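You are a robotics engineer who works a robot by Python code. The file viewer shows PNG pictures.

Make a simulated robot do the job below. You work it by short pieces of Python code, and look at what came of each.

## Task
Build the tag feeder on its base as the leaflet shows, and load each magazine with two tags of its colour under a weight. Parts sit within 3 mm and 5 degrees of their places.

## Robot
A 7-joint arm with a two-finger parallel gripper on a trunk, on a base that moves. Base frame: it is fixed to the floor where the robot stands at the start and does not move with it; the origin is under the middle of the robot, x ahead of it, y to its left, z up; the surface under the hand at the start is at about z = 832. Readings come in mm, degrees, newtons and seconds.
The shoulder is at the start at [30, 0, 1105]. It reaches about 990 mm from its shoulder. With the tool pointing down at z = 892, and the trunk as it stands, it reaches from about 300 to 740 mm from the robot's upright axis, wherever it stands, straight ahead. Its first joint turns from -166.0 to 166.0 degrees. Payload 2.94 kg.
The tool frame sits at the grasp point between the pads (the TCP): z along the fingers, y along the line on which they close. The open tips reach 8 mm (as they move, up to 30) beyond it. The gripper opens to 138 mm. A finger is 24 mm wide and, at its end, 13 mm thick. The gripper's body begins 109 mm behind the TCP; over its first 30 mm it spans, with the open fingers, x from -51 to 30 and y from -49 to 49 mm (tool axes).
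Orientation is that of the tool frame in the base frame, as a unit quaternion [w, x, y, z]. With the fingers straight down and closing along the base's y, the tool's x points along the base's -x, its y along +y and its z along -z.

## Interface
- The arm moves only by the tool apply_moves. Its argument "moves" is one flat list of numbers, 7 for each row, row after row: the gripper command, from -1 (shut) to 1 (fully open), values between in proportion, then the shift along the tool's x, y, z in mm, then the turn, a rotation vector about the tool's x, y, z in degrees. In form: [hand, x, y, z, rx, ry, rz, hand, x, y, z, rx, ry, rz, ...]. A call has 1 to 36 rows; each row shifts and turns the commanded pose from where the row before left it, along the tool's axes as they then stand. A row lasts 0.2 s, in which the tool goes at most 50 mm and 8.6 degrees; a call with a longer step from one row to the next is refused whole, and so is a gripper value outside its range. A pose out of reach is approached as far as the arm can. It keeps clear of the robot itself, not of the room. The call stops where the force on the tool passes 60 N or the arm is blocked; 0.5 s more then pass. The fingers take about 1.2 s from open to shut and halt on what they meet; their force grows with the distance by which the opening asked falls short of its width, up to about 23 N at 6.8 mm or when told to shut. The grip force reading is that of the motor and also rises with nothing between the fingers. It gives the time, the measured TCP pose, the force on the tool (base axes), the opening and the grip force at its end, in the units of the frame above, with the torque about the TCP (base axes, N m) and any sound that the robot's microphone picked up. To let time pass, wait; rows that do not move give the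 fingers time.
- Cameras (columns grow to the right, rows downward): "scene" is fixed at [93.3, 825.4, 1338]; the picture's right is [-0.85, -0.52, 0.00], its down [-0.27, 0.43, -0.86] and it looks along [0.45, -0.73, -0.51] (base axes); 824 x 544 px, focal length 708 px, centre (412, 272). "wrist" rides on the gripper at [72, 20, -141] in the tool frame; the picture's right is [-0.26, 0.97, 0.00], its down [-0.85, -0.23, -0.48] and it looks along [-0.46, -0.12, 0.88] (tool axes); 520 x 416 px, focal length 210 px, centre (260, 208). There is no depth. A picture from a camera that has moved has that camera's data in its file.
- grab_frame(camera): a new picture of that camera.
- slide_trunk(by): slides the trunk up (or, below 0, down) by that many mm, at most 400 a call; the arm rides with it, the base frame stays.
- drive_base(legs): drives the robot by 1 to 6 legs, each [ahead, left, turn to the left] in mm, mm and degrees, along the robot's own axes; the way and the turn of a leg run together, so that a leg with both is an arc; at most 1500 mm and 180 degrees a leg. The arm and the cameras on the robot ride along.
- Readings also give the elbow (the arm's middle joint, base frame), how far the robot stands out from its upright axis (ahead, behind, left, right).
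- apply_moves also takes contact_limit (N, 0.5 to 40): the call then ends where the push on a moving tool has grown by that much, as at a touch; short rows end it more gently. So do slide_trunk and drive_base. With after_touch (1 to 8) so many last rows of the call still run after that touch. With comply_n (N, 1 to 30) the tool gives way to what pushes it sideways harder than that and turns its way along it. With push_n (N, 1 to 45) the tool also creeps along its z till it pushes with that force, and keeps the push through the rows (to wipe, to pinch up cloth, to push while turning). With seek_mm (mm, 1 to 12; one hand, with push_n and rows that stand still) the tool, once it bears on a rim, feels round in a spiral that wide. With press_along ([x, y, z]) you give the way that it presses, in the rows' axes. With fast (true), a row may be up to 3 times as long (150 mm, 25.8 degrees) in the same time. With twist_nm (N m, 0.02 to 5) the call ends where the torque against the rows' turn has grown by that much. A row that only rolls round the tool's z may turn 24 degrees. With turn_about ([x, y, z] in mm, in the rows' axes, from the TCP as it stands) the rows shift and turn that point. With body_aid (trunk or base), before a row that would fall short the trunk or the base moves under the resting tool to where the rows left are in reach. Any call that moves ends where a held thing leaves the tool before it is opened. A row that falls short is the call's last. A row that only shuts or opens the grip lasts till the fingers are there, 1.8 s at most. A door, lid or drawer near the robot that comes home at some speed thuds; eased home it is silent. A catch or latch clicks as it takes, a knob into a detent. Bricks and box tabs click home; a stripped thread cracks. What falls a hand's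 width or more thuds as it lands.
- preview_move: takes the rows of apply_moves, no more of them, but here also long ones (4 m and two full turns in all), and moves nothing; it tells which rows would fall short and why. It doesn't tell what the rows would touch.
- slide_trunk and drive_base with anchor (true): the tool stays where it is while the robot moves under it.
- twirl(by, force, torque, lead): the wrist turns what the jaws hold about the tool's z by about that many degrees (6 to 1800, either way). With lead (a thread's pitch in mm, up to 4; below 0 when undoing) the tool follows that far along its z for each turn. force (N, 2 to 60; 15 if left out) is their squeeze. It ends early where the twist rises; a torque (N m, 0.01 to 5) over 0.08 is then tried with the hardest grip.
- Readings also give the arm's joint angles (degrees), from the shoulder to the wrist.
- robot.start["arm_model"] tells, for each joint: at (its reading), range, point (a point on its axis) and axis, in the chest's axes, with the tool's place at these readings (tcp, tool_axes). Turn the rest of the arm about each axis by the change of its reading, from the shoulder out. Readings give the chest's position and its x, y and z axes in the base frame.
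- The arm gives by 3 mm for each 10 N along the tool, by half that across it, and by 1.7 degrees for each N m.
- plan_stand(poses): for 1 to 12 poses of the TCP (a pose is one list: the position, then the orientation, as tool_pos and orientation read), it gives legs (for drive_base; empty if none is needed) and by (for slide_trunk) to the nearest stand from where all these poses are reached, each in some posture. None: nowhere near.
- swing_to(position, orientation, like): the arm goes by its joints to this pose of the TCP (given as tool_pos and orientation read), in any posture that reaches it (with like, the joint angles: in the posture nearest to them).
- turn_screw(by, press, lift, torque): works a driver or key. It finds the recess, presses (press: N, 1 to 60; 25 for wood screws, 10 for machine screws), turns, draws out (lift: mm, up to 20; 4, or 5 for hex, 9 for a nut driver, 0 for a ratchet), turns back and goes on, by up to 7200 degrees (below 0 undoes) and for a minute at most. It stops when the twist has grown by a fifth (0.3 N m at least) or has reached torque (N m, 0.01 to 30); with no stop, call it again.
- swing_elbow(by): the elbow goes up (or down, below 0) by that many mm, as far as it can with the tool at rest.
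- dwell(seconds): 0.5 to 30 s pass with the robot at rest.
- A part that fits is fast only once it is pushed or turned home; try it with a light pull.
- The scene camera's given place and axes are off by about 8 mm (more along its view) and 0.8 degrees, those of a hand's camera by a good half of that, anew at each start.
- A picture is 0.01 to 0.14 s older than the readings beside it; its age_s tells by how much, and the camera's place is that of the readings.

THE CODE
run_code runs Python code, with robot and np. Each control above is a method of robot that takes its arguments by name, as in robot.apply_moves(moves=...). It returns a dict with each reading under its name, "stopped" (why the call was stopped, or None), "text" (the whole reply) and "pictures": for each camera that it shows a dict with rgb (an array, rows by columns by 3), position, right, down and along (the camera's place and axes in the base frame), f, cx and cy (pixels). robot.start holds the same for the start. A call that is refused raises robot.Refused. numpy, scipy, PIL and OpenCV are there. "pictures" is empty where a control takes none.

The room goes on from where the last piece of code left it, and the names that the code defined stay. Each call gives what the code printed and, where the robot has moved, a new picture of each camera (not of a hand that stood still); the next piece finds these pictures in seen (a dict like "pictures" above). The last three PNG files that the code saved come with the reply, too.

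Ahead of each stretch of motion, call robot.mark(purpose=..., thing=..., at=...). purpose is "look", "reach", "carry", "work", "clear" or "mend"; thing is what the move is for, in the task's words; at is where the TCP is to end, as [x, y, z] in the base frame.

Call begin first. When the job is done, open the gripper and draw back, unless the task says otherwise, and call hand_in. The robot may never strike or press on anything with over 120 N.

Request:
begin()

```text
The code runs in /workdir/runs/start0.
time_s: 0.0
tool_pos: [394.3, 177.3, 1095.0]
orientation: [0.0, 0.0, 1.0, 0.0]
ft_force: [0.5, -0.7, -0.1]
torque: [0.03, 0.01, 0.04]
width: 137.9
grip_force: 0.1
joint angles: [-34.9, 5.2, -9.5, 105.9, 0.9, 68.9, 25.1]
elbow: [88.1, 31.7, 1462.9]
trunk travel left (down, up): [-325.0, 129.0]
robot x, y, heading: [-2.3, 4.1, -0.1]
stands out: [445.0, 283.0, 283.0, 283.0]
chest position: [0.3, 1.5, 1104.0]
chest axes: [[1.0, 0.0, 0.0], [0.0, 1.0, 0.0], [0.0, 0.0, 1.0]]
at 0 s; pictures: scene, wrist
```

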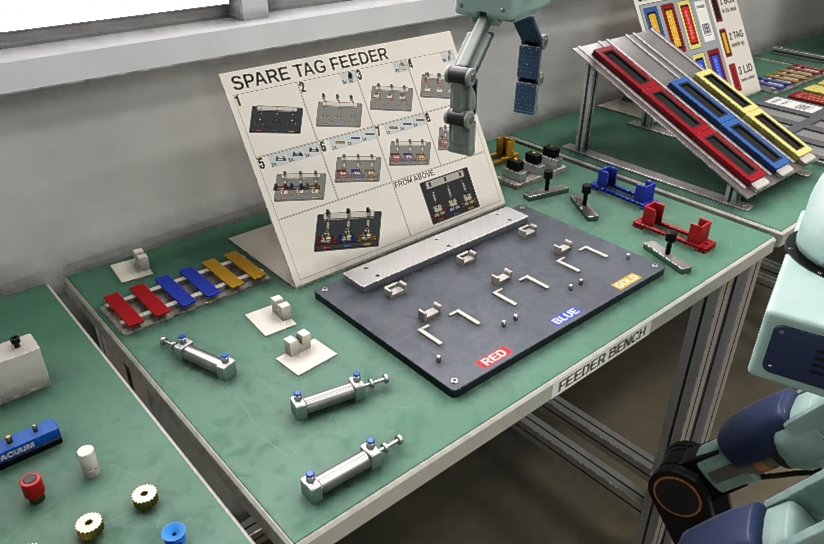

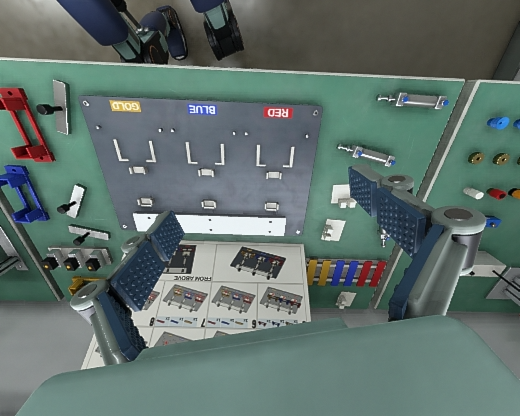

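```python
from PIL import Image
import cv2, json
print(robot.start.keys())
print(robot.start['arm_model'])
for k,v in robot.start['pictures'].items():
    print(k,{a:b for a,b in v.items() if a!='rgb'}, v['rgb'].shape)
S0=robot.start['pictures']['scene']; W0=robot.start['pictures']['wrist']
def crop(img,x0,y0,x1,y1,s,name):
    im=Image.fromarray(img[y0:y1,x0:x1]).resize(((x1-x0)*s,(y1-y0)*s),Image.LANCZOS); im.save(name)
crop(S0['rgb'],210,20,520,290,5,'a.png')
crop(S0['rgb'],300,190,680,400,4,'b.png')
crop(W0['rgb'],0,50,520,380,3,'c.png')
```

```text
dict_keys(['stopped', 'text', 'time_s', 'tool_pos', 'orientation', 'ft_force', 'torque', 'width', 'grip_force', 'joint angles', 'elbow', 'trunk travel left (down, up)', 'robot x, y, heading', 'stands out', 'chest position', 'chest axes', 'pictures', 'arm_model'])
{'at': [-34.91, 5.23, -9.53, 105.92, 0.94, 68.93, 25.09], 'range': [[-164.0, 164.0], [-84.0, 118.0], [-147.0, 147.0], [2.0, 147.0], [-164.0, 164.0], [-115.0, 115.0], [-172.0, 172.0]], 'point': [[30.0, 0.0, -140.0], [30.0, 0.0, 0.0], [38.1, 5.6, 107.6], [87.7, 33.4, 355.4], [193.2, 83.4, 347.1], [394.4, 177.6, 261.5], [394.4, 177.6, 191.5]], 'axis': [[0.0, 0.0, -1.0], [-0.5723, 0.82, 0.0], [0.0747, 0.0522, 0.9958], [-0.4293, 0.903, -0.0151], [0.8451, 0.3957, -0.3596], [-0.424, 0.9057, 0.0002], [-0.0002, 0.0001, -1.0]], 'slides': [False, False, False, False, False, False, False], 'tcp': [394.3, 177.6, -10.5], 'tool_axes': [[-1.0, 0.0, 0.0002], [0.0, 1.0, 0.0001], [-0.0002, 0.0001, -1.0]]}
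scene {'position': array([  93.3,  825.4, 1338. ]), 'right': array([-0.8522, -0.5233,  0.    ]), 'down': array([-0.2668,  0.4345, -0.8603]), 'along': array([ 0.4502, -0.7331, -0.5099]), 'f': 707.9, 'cx': 412.0, 'cy': 272.0, 'age_s': 0.047} (544, 824, 3)
wrist {'position': array([ 321.3,  196.8, 1237.1]), 'right': array([ 2.614e-01,  9.653e-01, -1.000e-04]), 'down': array([ 0.8492, -0.2299,  0.4756]), 'along': array([ 0.459 , -0.1245, -0.8797]), 'f': 210.2, 'cx': 260.0, 'cy': 208.0, 'age_s': 0.044} (416, 520, 3)
at 0 s; pictures: a.png, b.png, c.png
```

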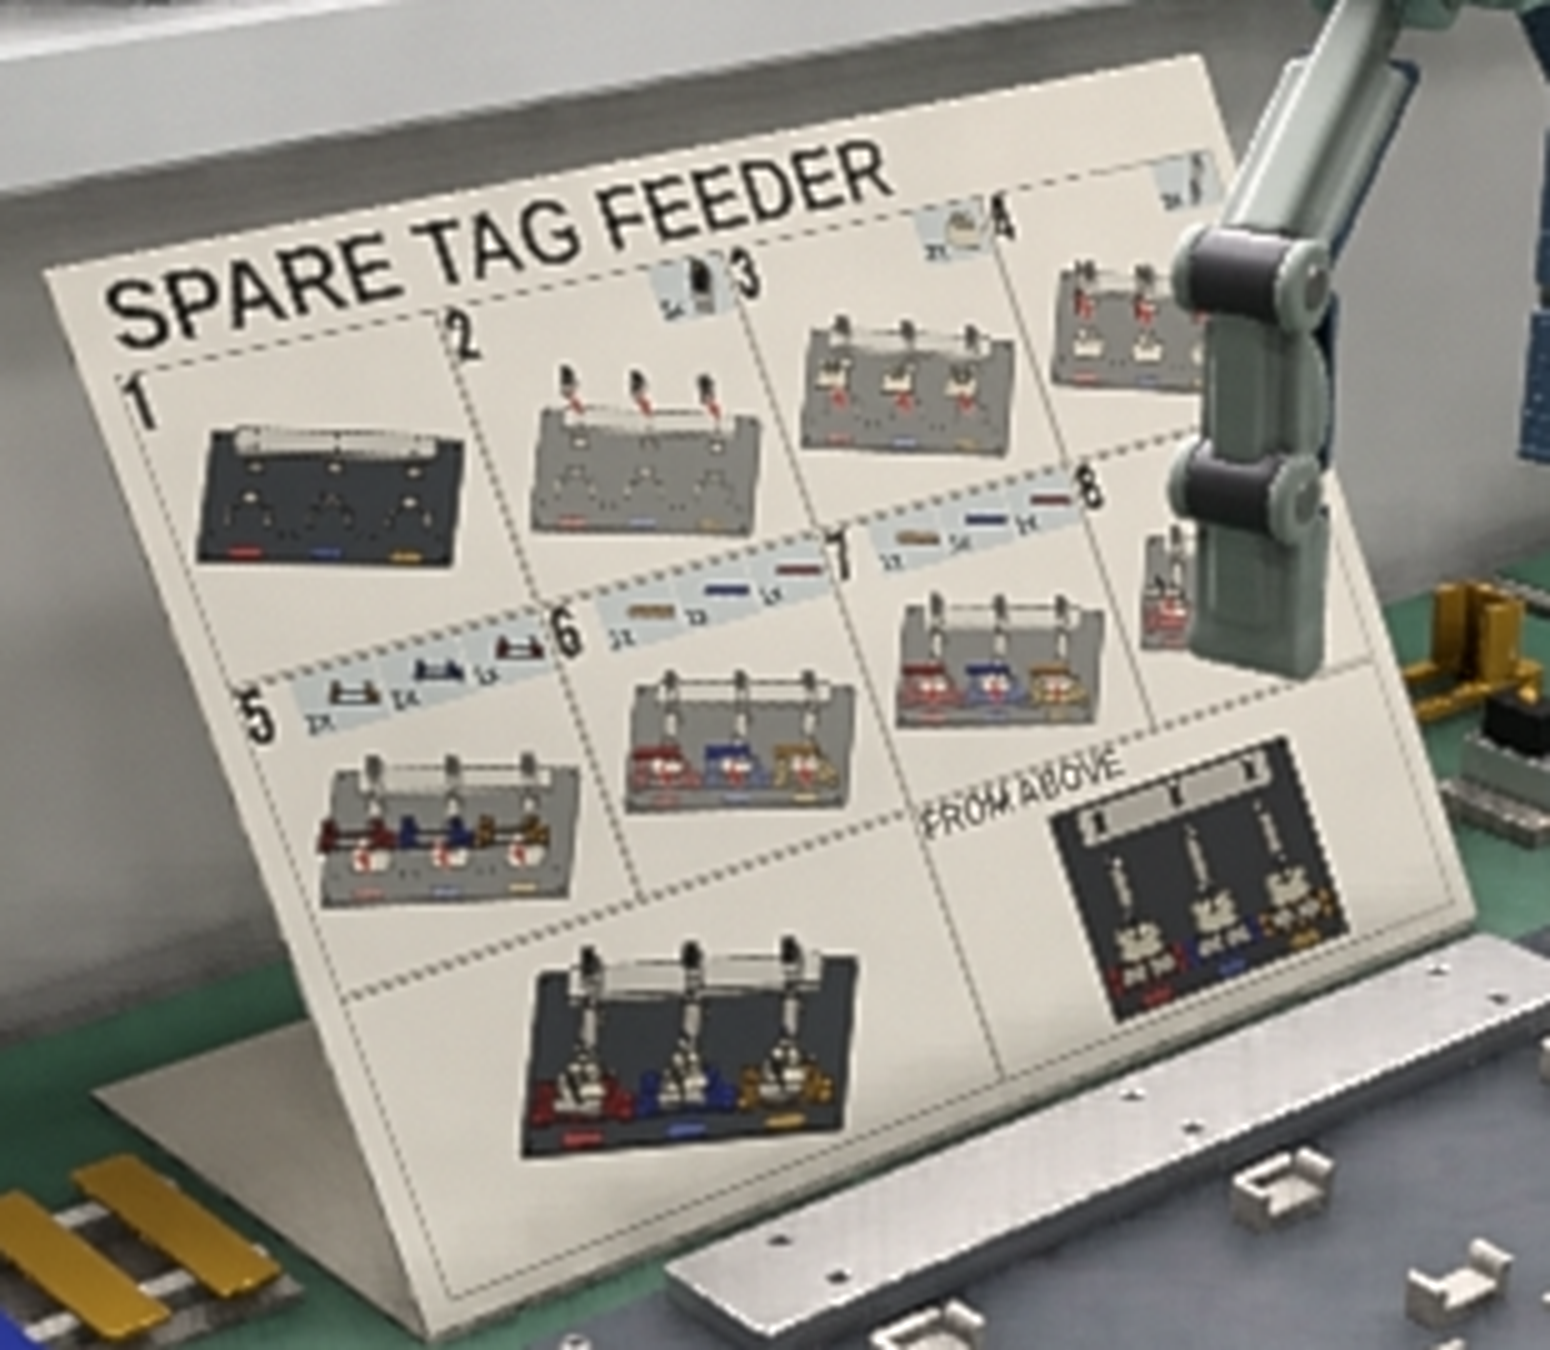

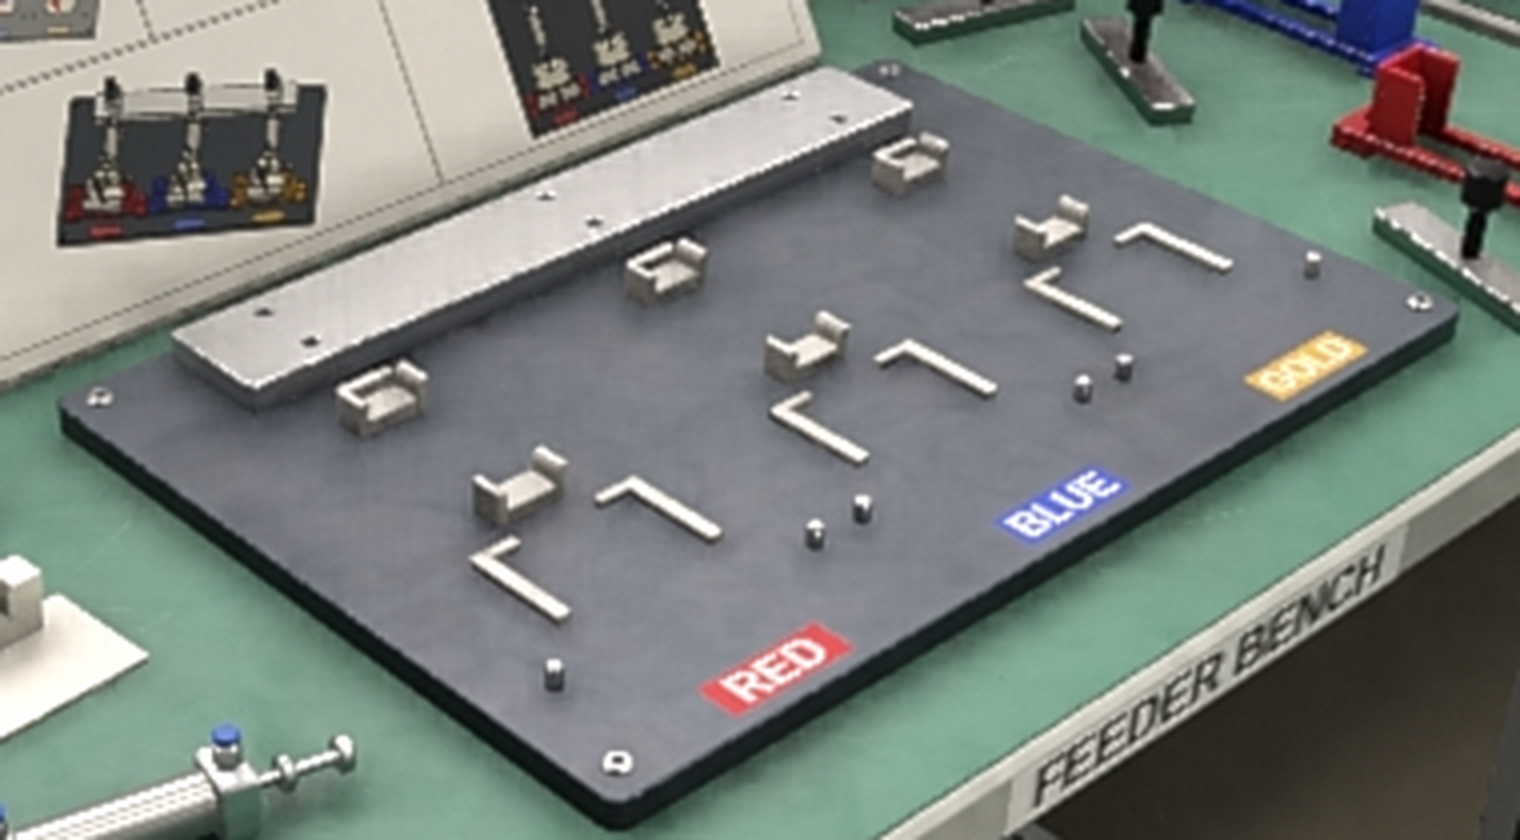

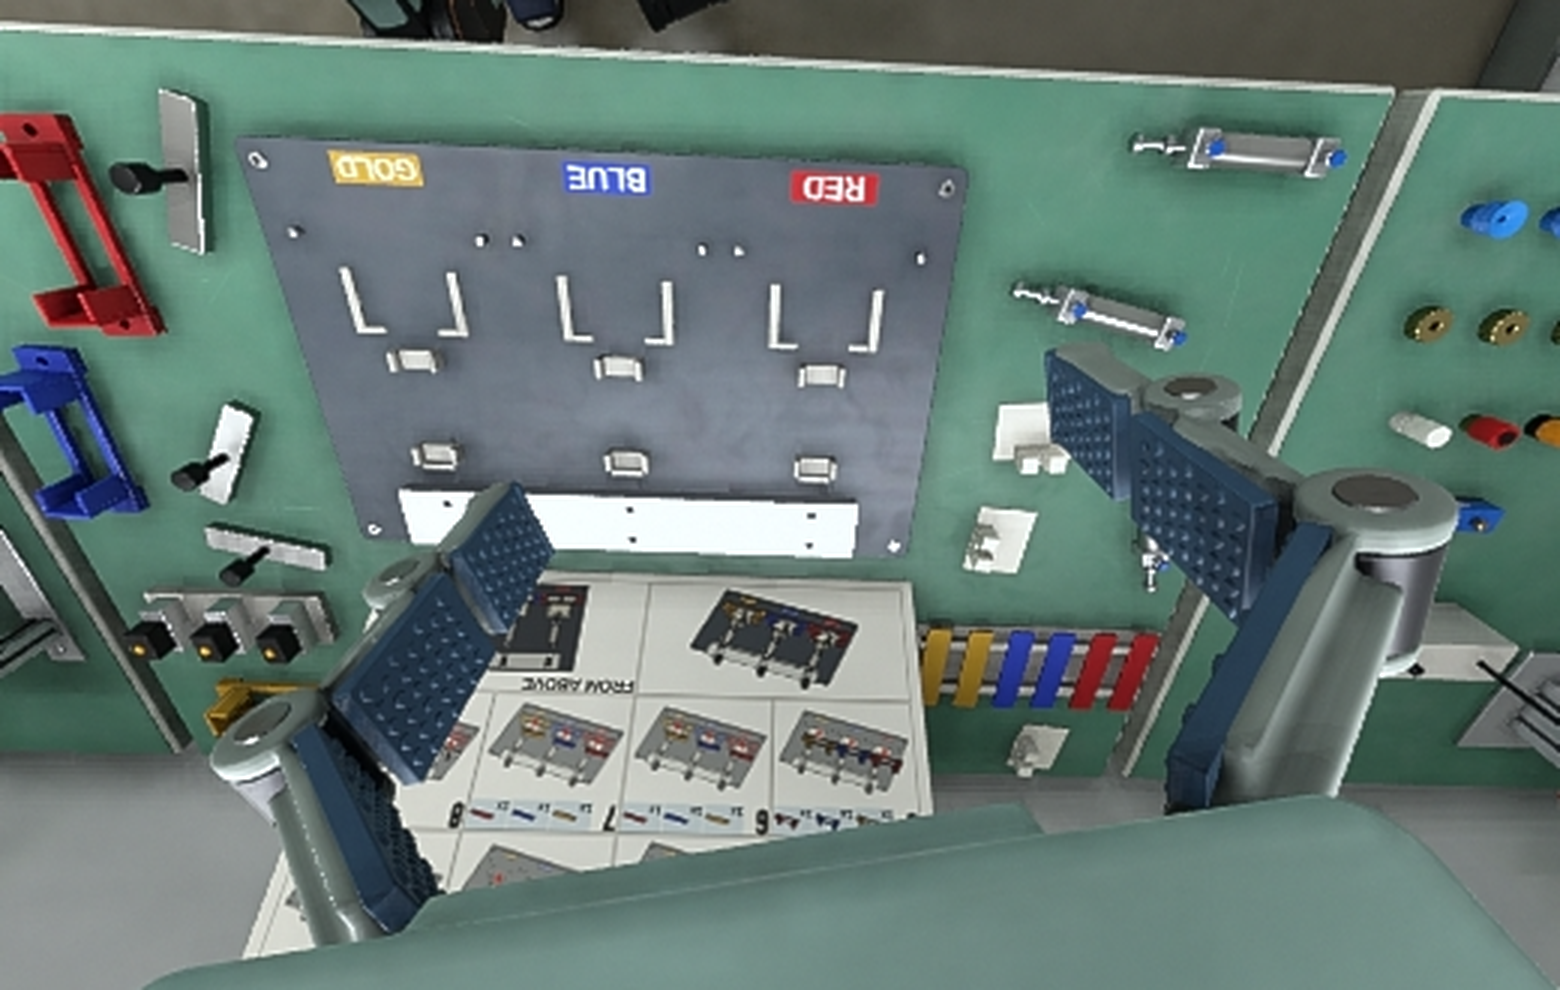

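```python
def avg(cam,n=8):
    fs=[]
    for i in range(n):
        r=robot.grab_frame(camera=cam)
        p=r['pictures'][cam]; fs.append(p['rgb'].astype(float))
    q=dict(p); q['rgb']=np.clip(np.mean(fs,0),0,255).round().astype(np.uint8); q['std']=np.std(fs,0).mean()
    return q
S0a=avg('scene'); W0a=avg('wrist')
print(S0a['std'],W0a['std'])
r=robot.grab_frame(camera='scene'); print(r['text'])
crop(S0a['rgb'],480,120,730,290,6,'a.png')
crop(S0a['rgb'],90,230,350,390,6,'b.png')
crop(S0a['rgb'],260,350,430,515,8,'c.png')
```

```text
0.7000283349631667 3.9521280138558397
taken
at 0 s; pictures: a.png, b.png, c.png
```

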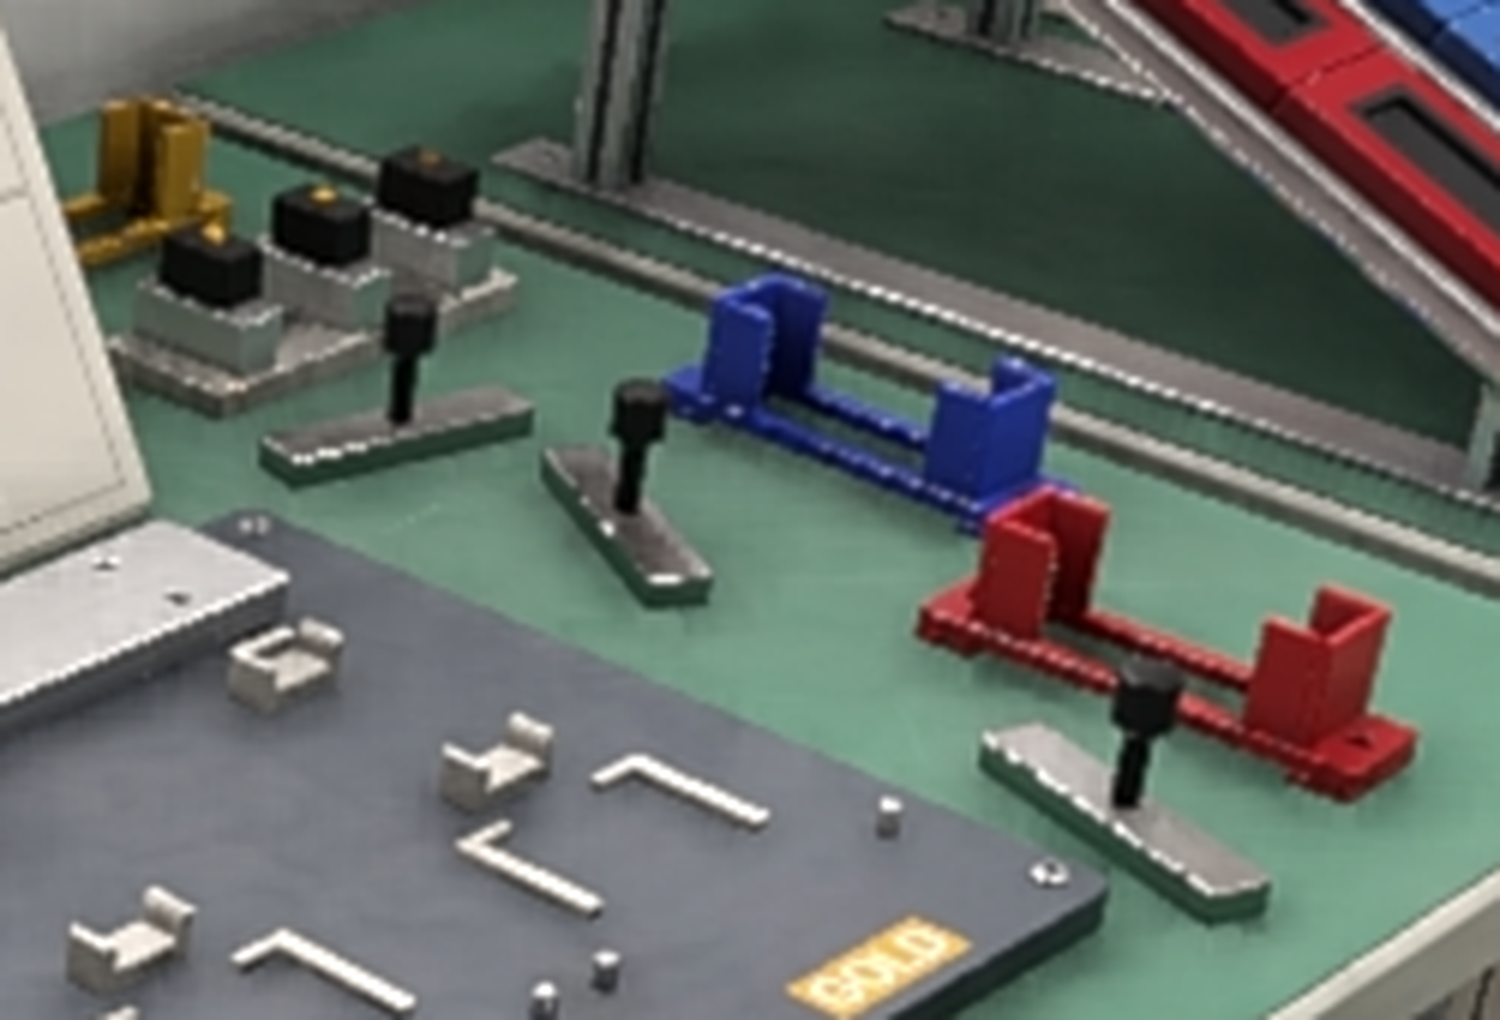

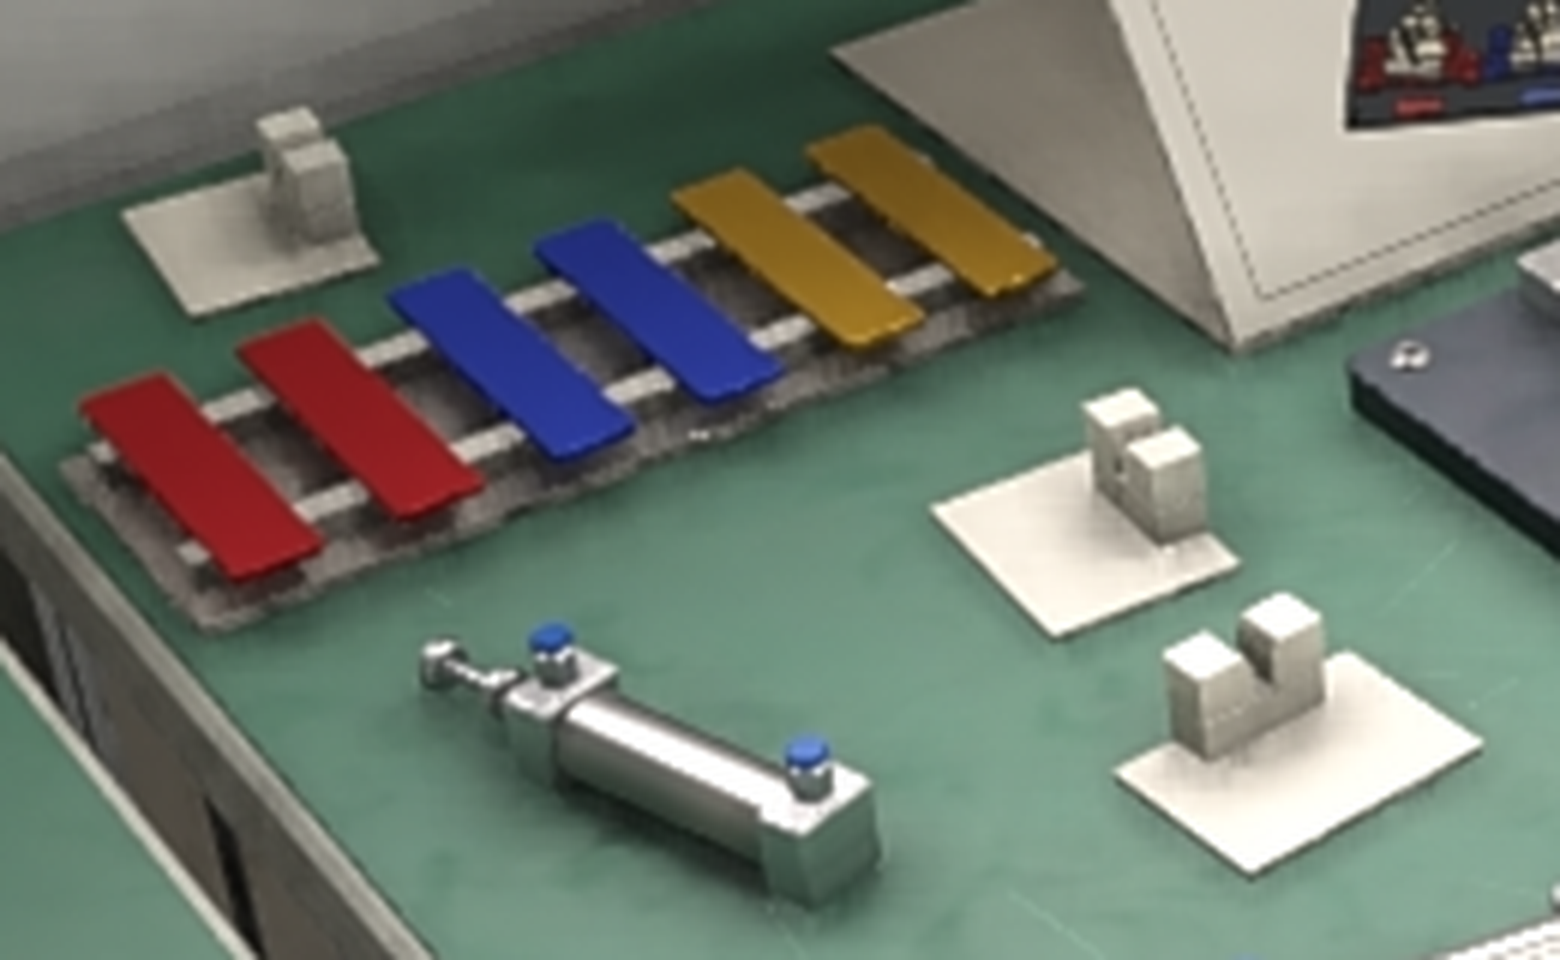

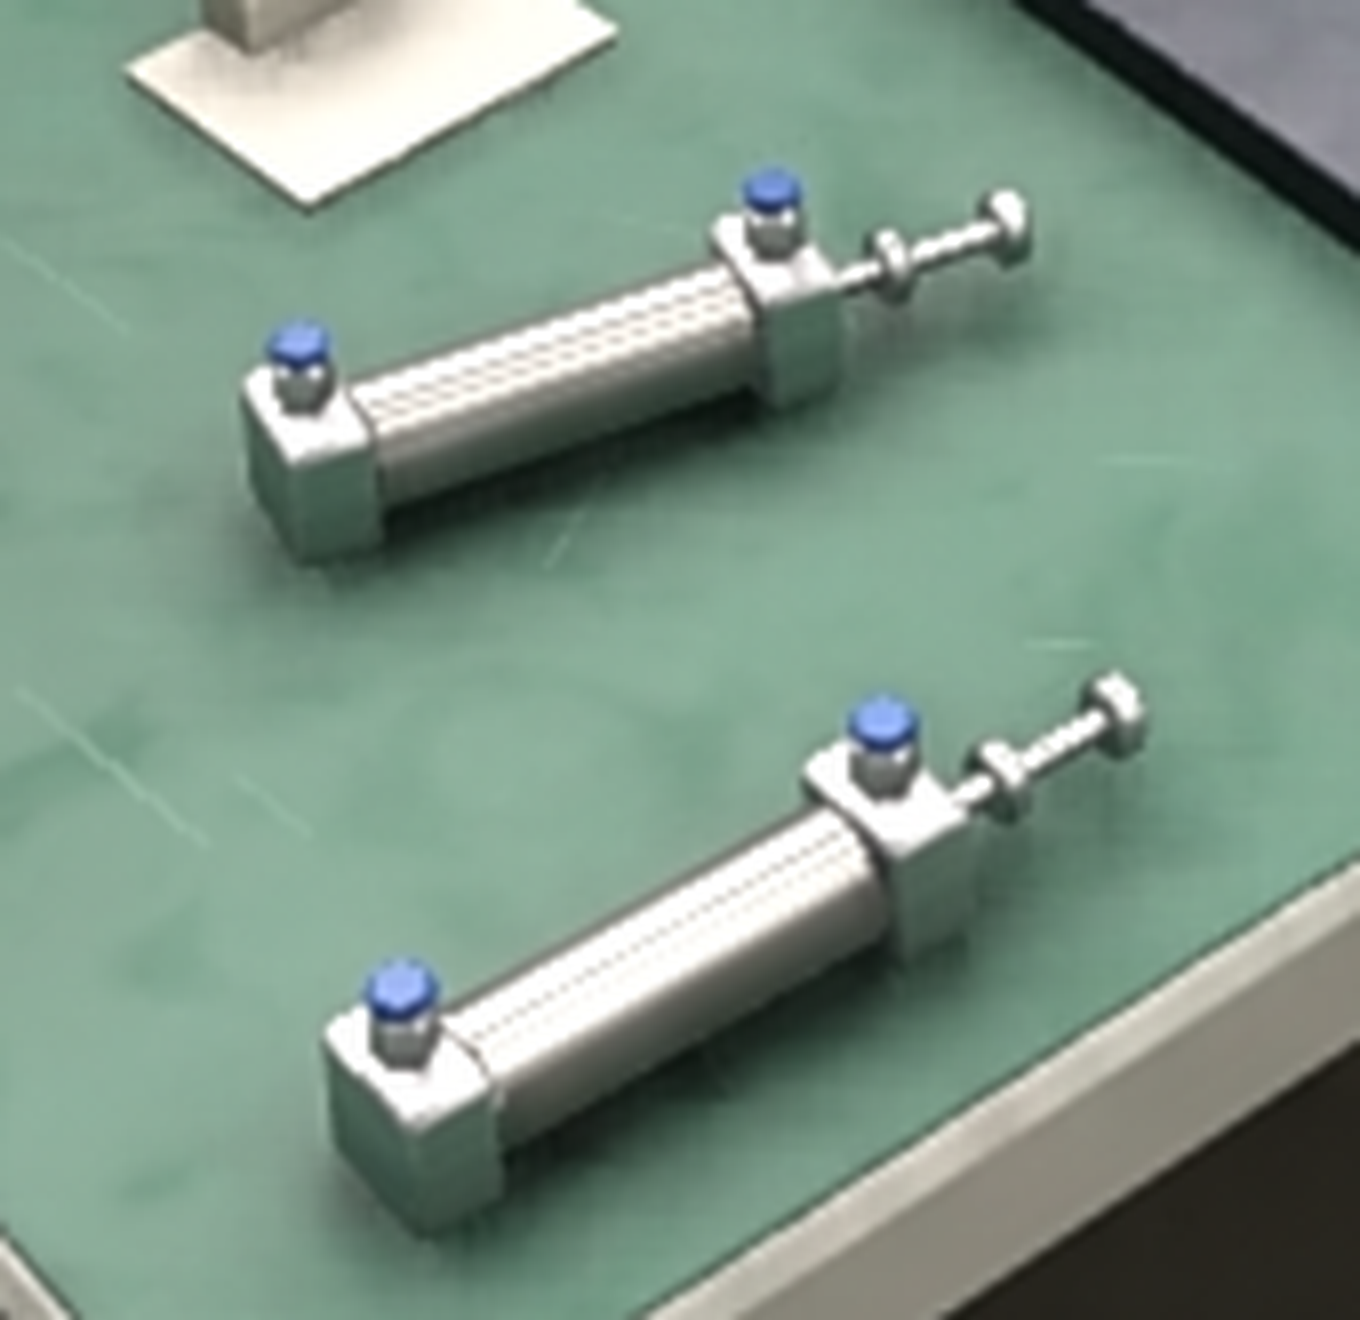

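```python
from scipy.spatial.transform import Rotation as Rot
from scipy.optimize import least_squares
from PIL import ImageDraw
np.set_printoptions(precision=2,suppress=True,linewidth=160)
def camR(c): 
    M=np.array([c['right'],c['down'],c['along']],float); U,_,Vt=np.linalg.svd(M); return U@Vt
def proj(c,P):
    P=np.asarray(P,float); q=(P-c['position'])@camR(c).T
    return np.stack([c['cx']+c['f']*q[...,0]/q[...,2],c['cy']+c['f']*q[...,1]/q[...,2]],-1)
def ray(c,uv):
    uv=np.asarray(uv,float)
    d=np.stack([(uv[...,0]-c['cx'])/c['f'],(uv[...,1]-c['cy'])/c['f'],np.ones(uv.shape[:-1])],-1)@camR(c)
    return d/np.linalg.norm(d,axis=-1,keepdims=True)
def back(c,uv,z):
    d=ray(c,uv); t=(z-c['position'][2])/d[...,2]; return c['position']+d*t[...,None]
def tri(obs):
    A=np.zeros((3,3));b=np.zeros(3)
    for c,uv in obs:
        d=ray(c,uv); M=np.eye(3)-np.outer(d,d); A+=M; b+=M@c['position']
    P=np.linalg.solve(A,b); return P,[proj(c,P)-np.array(uv) for c,uv in obs]
# pixel convention: continuous coords, pixel i covers [i,i+1)
def ortho(c,x0,x1,y0,y1,z,s,name=None,grid=50):
    # image up = +x, image left = +y
    xs=x1-(np.arange(int((x1-x0)*s))+.5)/s; ys=y1-(np.arange(int((y1-y0)*s))+.5)/s
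    X,Y=np.meshgrid(xs,ys,indexing='ij'); uv=proj(c,np.stack([X,Y,np.full_like(X,z)],-1)).astype(np.float32)-0.5
    im=cv2.remap(c['rgb'],uv[...,0],uv[...,1],cv2.INTER_CUBIC)
    I=Image.fromarray(im); 
    if grid:
        d=ImageDraw.Draw(I,'RGBA')
        for x in np.arange(np.ceil(x0/grid)*grid,x1,grid):
            d.line([(0,(x1-x)*s),(I.width,(x1-x)*s)],fill=(255,255,0,70)); d.text((2,(x1-x)*s),str(int(x)),fill=(255,255,0))
        for y in np.arange(np.ceil(y0/grid)*grid,y1,grid):
            d.line([((y1-y)*s,0),((y1-y)*s,I.height)],fill=(255,255,0,70)); d.text(((y1-y)*s,2),str(int(y)),fill=(255,255,0))
    if name: I.save(name)
    return I
ortho(S0a,200,900,-450,650,832,1.4,'a.png'); ortho(W0a,200,900,-450,650,832,1.4,'b.png')
```

```text
at 0 s; pictures: a.png, b.png
```

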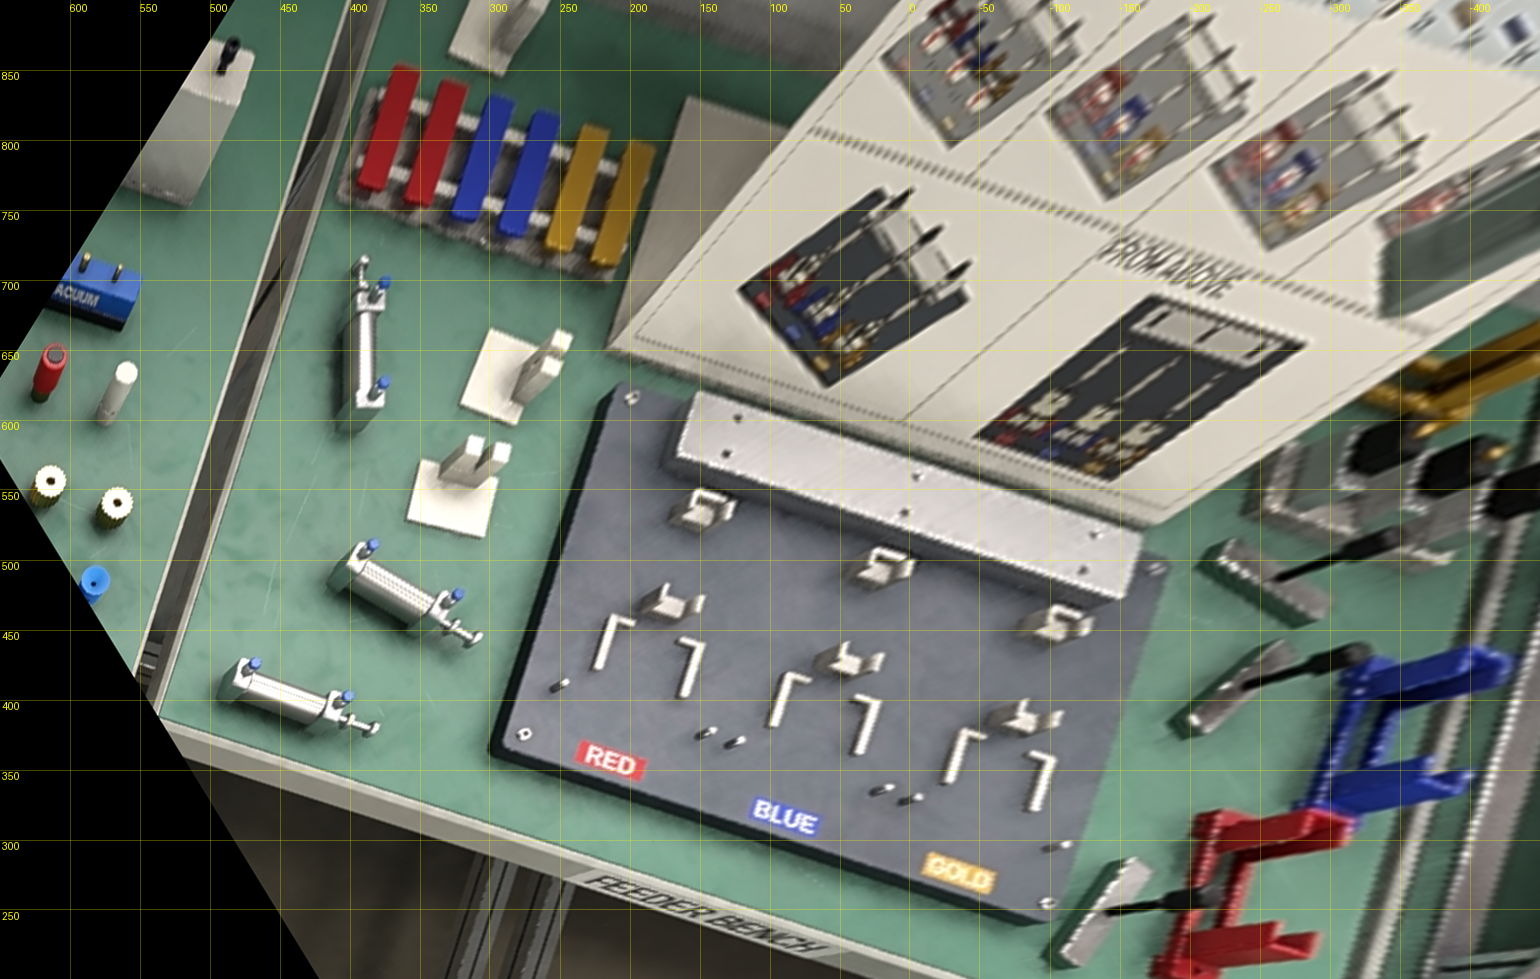

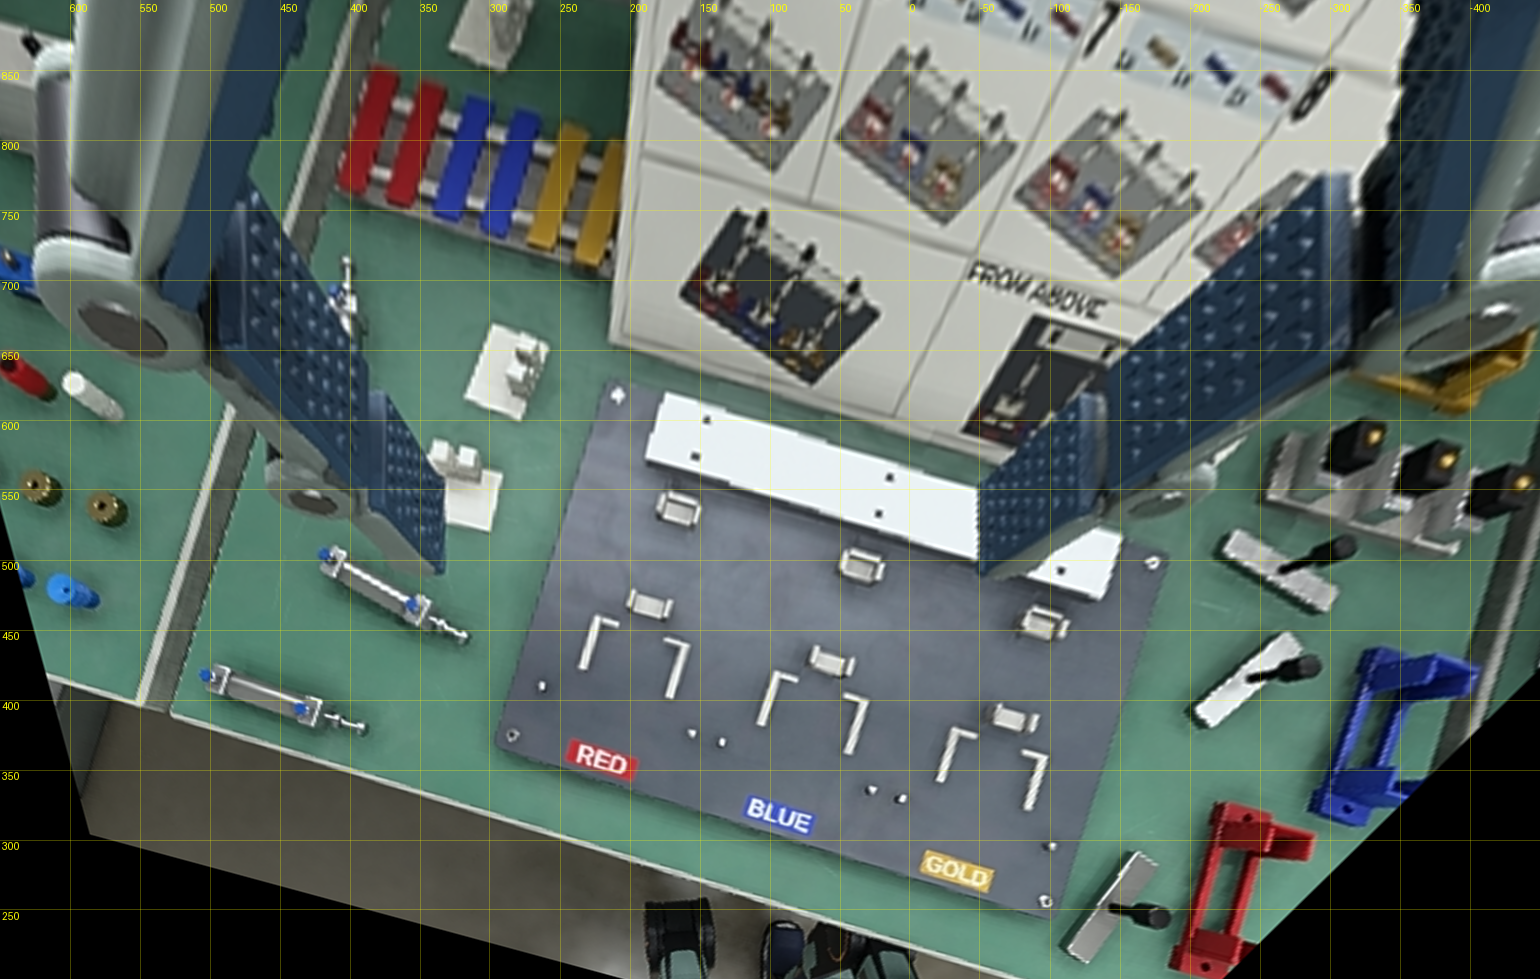

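```python
def zoom(c,x0,y0,x1,y1,s,name,pts=None,lines=None,tick=10,gamma=1.0):
    img=c['rgb'] if isinstance(c,dict) else c
    if gamma!=1: img=(255*(img/255.)**gamma).astype(np.uint8)
    I=Image.fromarray(img).crop((x0,y0,x1,y1)).resize(((x1-x0)*s,(y1-y0)*s),Image.BICUBIC)
    d=ImageDraw.Draw(I,'RGBA')
    if tick:
        for x in range(int(np.ceil(x0/tick))*tick,x1,tick):
            d.line([((x-x0)*s,0),((x-x0)*s,8)],fill=(255,255,0)); d.text(((x-x0)*s+2,8),str(x),fill=(255,255,0))
        for y in range(int(np.ceil(y0/tick))*tick,y1,tick):
            d.line([(0,(y-y0)*s),(8,(y-y0)*s)],fill=(255,255,0)); d.text((10,(y-y0)*s-4),str(y),fill=(255,255,0))
    if pts is not None:
        for p in pts:
            X,Y=(p[0]-x0)*s,(p[1]-y0)*s; d.line([(X-5,Y),(X+5,Y)],fill=(255,0,255)); d.line([(X,Y-5),(X,Y+5)],fill=(255,0,255))
    if lines is not None:
        for L in lines:
            d.line([((p[0]-x0)*s,(p[1]-y0)*s) for p in L],fill=(255,0,255,200))
    I.save(name); return I
sb=lambda x,y:(300+x/4,190+y/4); wc=lambda x,y:(x/3,50+y/3)
F={'h_r_far':(sb(264,312),wc(809,545)),'h_r_near':(sb(310,342),wc(811,516)),'h_b_far':(sb(546,196),wc(632,539)),'h_b_near':(sb(594,222),wc(629,510)),'h_g_near':(sb(839,119),wc(447,504)),
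'scr_nl':(sb(617,762),wc(947,188)),'scr_nr':(sb(1419,301),wc(258,160)),'scr_fl':(sb(99,397),wc(894,546)),'scr_fr':(sb(889,69),wc(374,529)),
'RED':(sb(776,669),wc(834,188)),'BLUE':(sb(1063,506),wc(607,179)),'GOLD':(sb(1305,367),wc(376,168)),
'pin1':(sb(554,665),wc(921,258)),'pin2':(sb(815,525),wc(739,251)),'pin3':(sb(863,500),wc(702,250)),'pin4':(sb(1083,379),wc(517,241)),'pin5':(sb(1124,358),wc(481,240)),'pin6':(sb(1312,257),wc(294,232)),
'sl_c':((90+1240/6,230+563/6),wc(964,570)),'sl_d':((90+1055/6,230+636/6),wc(1037,511)),
'leafL':((296,286),wc(912,583))}
for k,(a,b) in F.items():
    P,e=tri([(S0a,a),(W0a,b)]); print(k,P,e)
```

```text
h_r_far [585.   146.99 850.18] [array([-0.83, -0.61]), array([-0.26, -0.58])]
h_r_near [561.2  154.37 849.43] [array([-0.89, -0.6 ]), array([-0.29, -0.6 ])]
h_b_far [546.23  21.6  848.93] [array([-0.97, -0.52]), array([-0.35, -0.64])]
h_b_near [522.5   28.27 847.88] [array([-1.1 , -0.52]), array([-0.41, -0.71])]
h_g_near [484.13 -98.27 845.65] [array([-1.38, -0.35]), array([-0.69, -0.81])]
scr_nl [372.87 282.3  838.44] [array([-0.47, -0.14]), array([-0.15, -0.28])]
scr_nr [255.39 -96.53 833.  ] [array([-0.54,  0.15]), array([-0.5 , -0.34])]
scr_fl [609.48 207.96 840.48] [array([-0.81, -0.65]), array([-0.25, -0.55])]
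scr_fr [ 494.26 -171.13  834.97] [array([-1.24, -0.26]), array([-0.67, -0.69])]
RED [355.51 219.31 836.3 ] [array([-0.91, -0.2 ]), array([-0.33, -0.56])]
BLUE [316.49  93.21 833.66] [array([-1.02, -0.03]), array([-0.51, -0.64])]
GOLD [276.82 -34.17 831.29] [array([-0.36,  0.06]), array([-0.27, -0.23])]
pin1 [405.73 260.55 844.62] [array([-0.73, -0.27]), array([-0.24, -0.44])]
pin2 [373.35 156.62 843.42] [array([-1.01, -0.21]), array([-0.41, -0.62])]
pin3 [367.03 135.35 842.61] [array([-1.11, -0.19]), array([-0.47, -0.68])]
pin4 [333.97  31.1  842.43] [array([-0.73,  0.  ]), array([-0.42, -0.44])]
pin5 [327.58  10.31 841.84] [array([-0.99,  0.03]), array([-0.6, -0.6])]
pin6 [294.86 -95.63 839.79] [array([-0.7 ,  0.14]), array([-0.59, -0.41])]
sl_c [637.92 255.73 819.63] [array([-11.42, -11.27]), array([-3.21, -8.38])]
sl_d [614.68 318.68 829.91] [array([-0.4 , -0.33]), array([-0.13, -0.25])]
leafL [652.36 215.64 835.59] [array([-0.64, -0.57]), array([-0.2 , -0.45])]
at 0 s; pictures: none, as the robot has not moved
```

```python
ang=np.degrees(np.arctan2(405.73-294.86,260.55+95.63)); print(ang)
TH=-np.radians(17.3)
U=np.array([np.cos(TH),np.sin(TH),0]); V=np.array([-np.sin(TH),np.cos(TH),0]); Z=np.array([0,0,1.])
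def B(u,v,z): return u*U+v*V+z*Z
def toB(P): P=np.asarray(P); return np.stack([P@U,P@V,P[...,2]],-1)
# leaflet plane
BL=back(S0a,(296,286),828.); BR=back(S0a,(505,204),825.); print(toB(BL),toB(BR))
for uv,vv in [((219,73),toB(BL)[1]),((451,31),toB(BR)[1])]:
    d=ray(S0a,uv); t=(vv-S0a['position']@V)/(d@V); print(toB(S0a['position']+t*d))
src=np.float32([[219,73],[451,31],[505,204],[296,286]]); dst=np.float32([[0,0],[1600,0],[1600,1200],[0,1200]])
H=cv2.getPerspectiveTransform(src-0.5,dst); Image.fromarray(cv2.warpPerspective(S0a['rgb'],H,(1600,1200),flags=cv2.INTER_LANCZOS4)).save('a.png')
zoom(W0a,30,230,130,305,14,'b.png')
def Rtool(yaw):  # yaw: direction (deg, base) in which the camera looks (= -tool x)
    return Rot.from_euler('z',yaw,degrees=True)*Rot.from_quat([0,1,0,0])
def quat(R): q=R.as_quat(); return [float(q[3]),float(q[0]),float(q[1]),float(q[2])]
def pose(P,yaw): return [float(x) for x in P]+quat(Rtool(yaw))
for nm,P,yaw in [('valve',[530,-355,880],-17),('farslider',[880,300,865],70),('tag',[810,375,865],-17),('goldmag',[660,-350,865],-17),('magplace',[350,80,865],-17),('magplace_g',[310,-40,865],-17),('redmag',[260,-220,865],-17)]:
    print(nm, robot.plan_stand(poses=[pose(P,yaw)])['text'])
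```

```text
17.290069788141942
[567.7  393.76 828.  ] [561.96 -21.36 825.  ]
[ 710.93  393.76 1089.41]
[ 704.58  -21.36 1086.3 ]
valve legs: []
by: 0.0
farslider legs: [[375.0, 150.0, 0.0], [0.0, 0.0, 30.0]]
by: -300.0
tag legs: [[375.0, 150.0, 0.0], [0.0, 0.0, 30.0]]
by: -300.0
goldmag legs: [[300.0, 75.0, 0.0]]
by: -300.0
magplace legs: []
by: 0.0
magplace_g legs: []
by: 0.0
redmag legs: []
by: 0.0
at 0 s; pictures: scene, wrist, a.png, b.png
```

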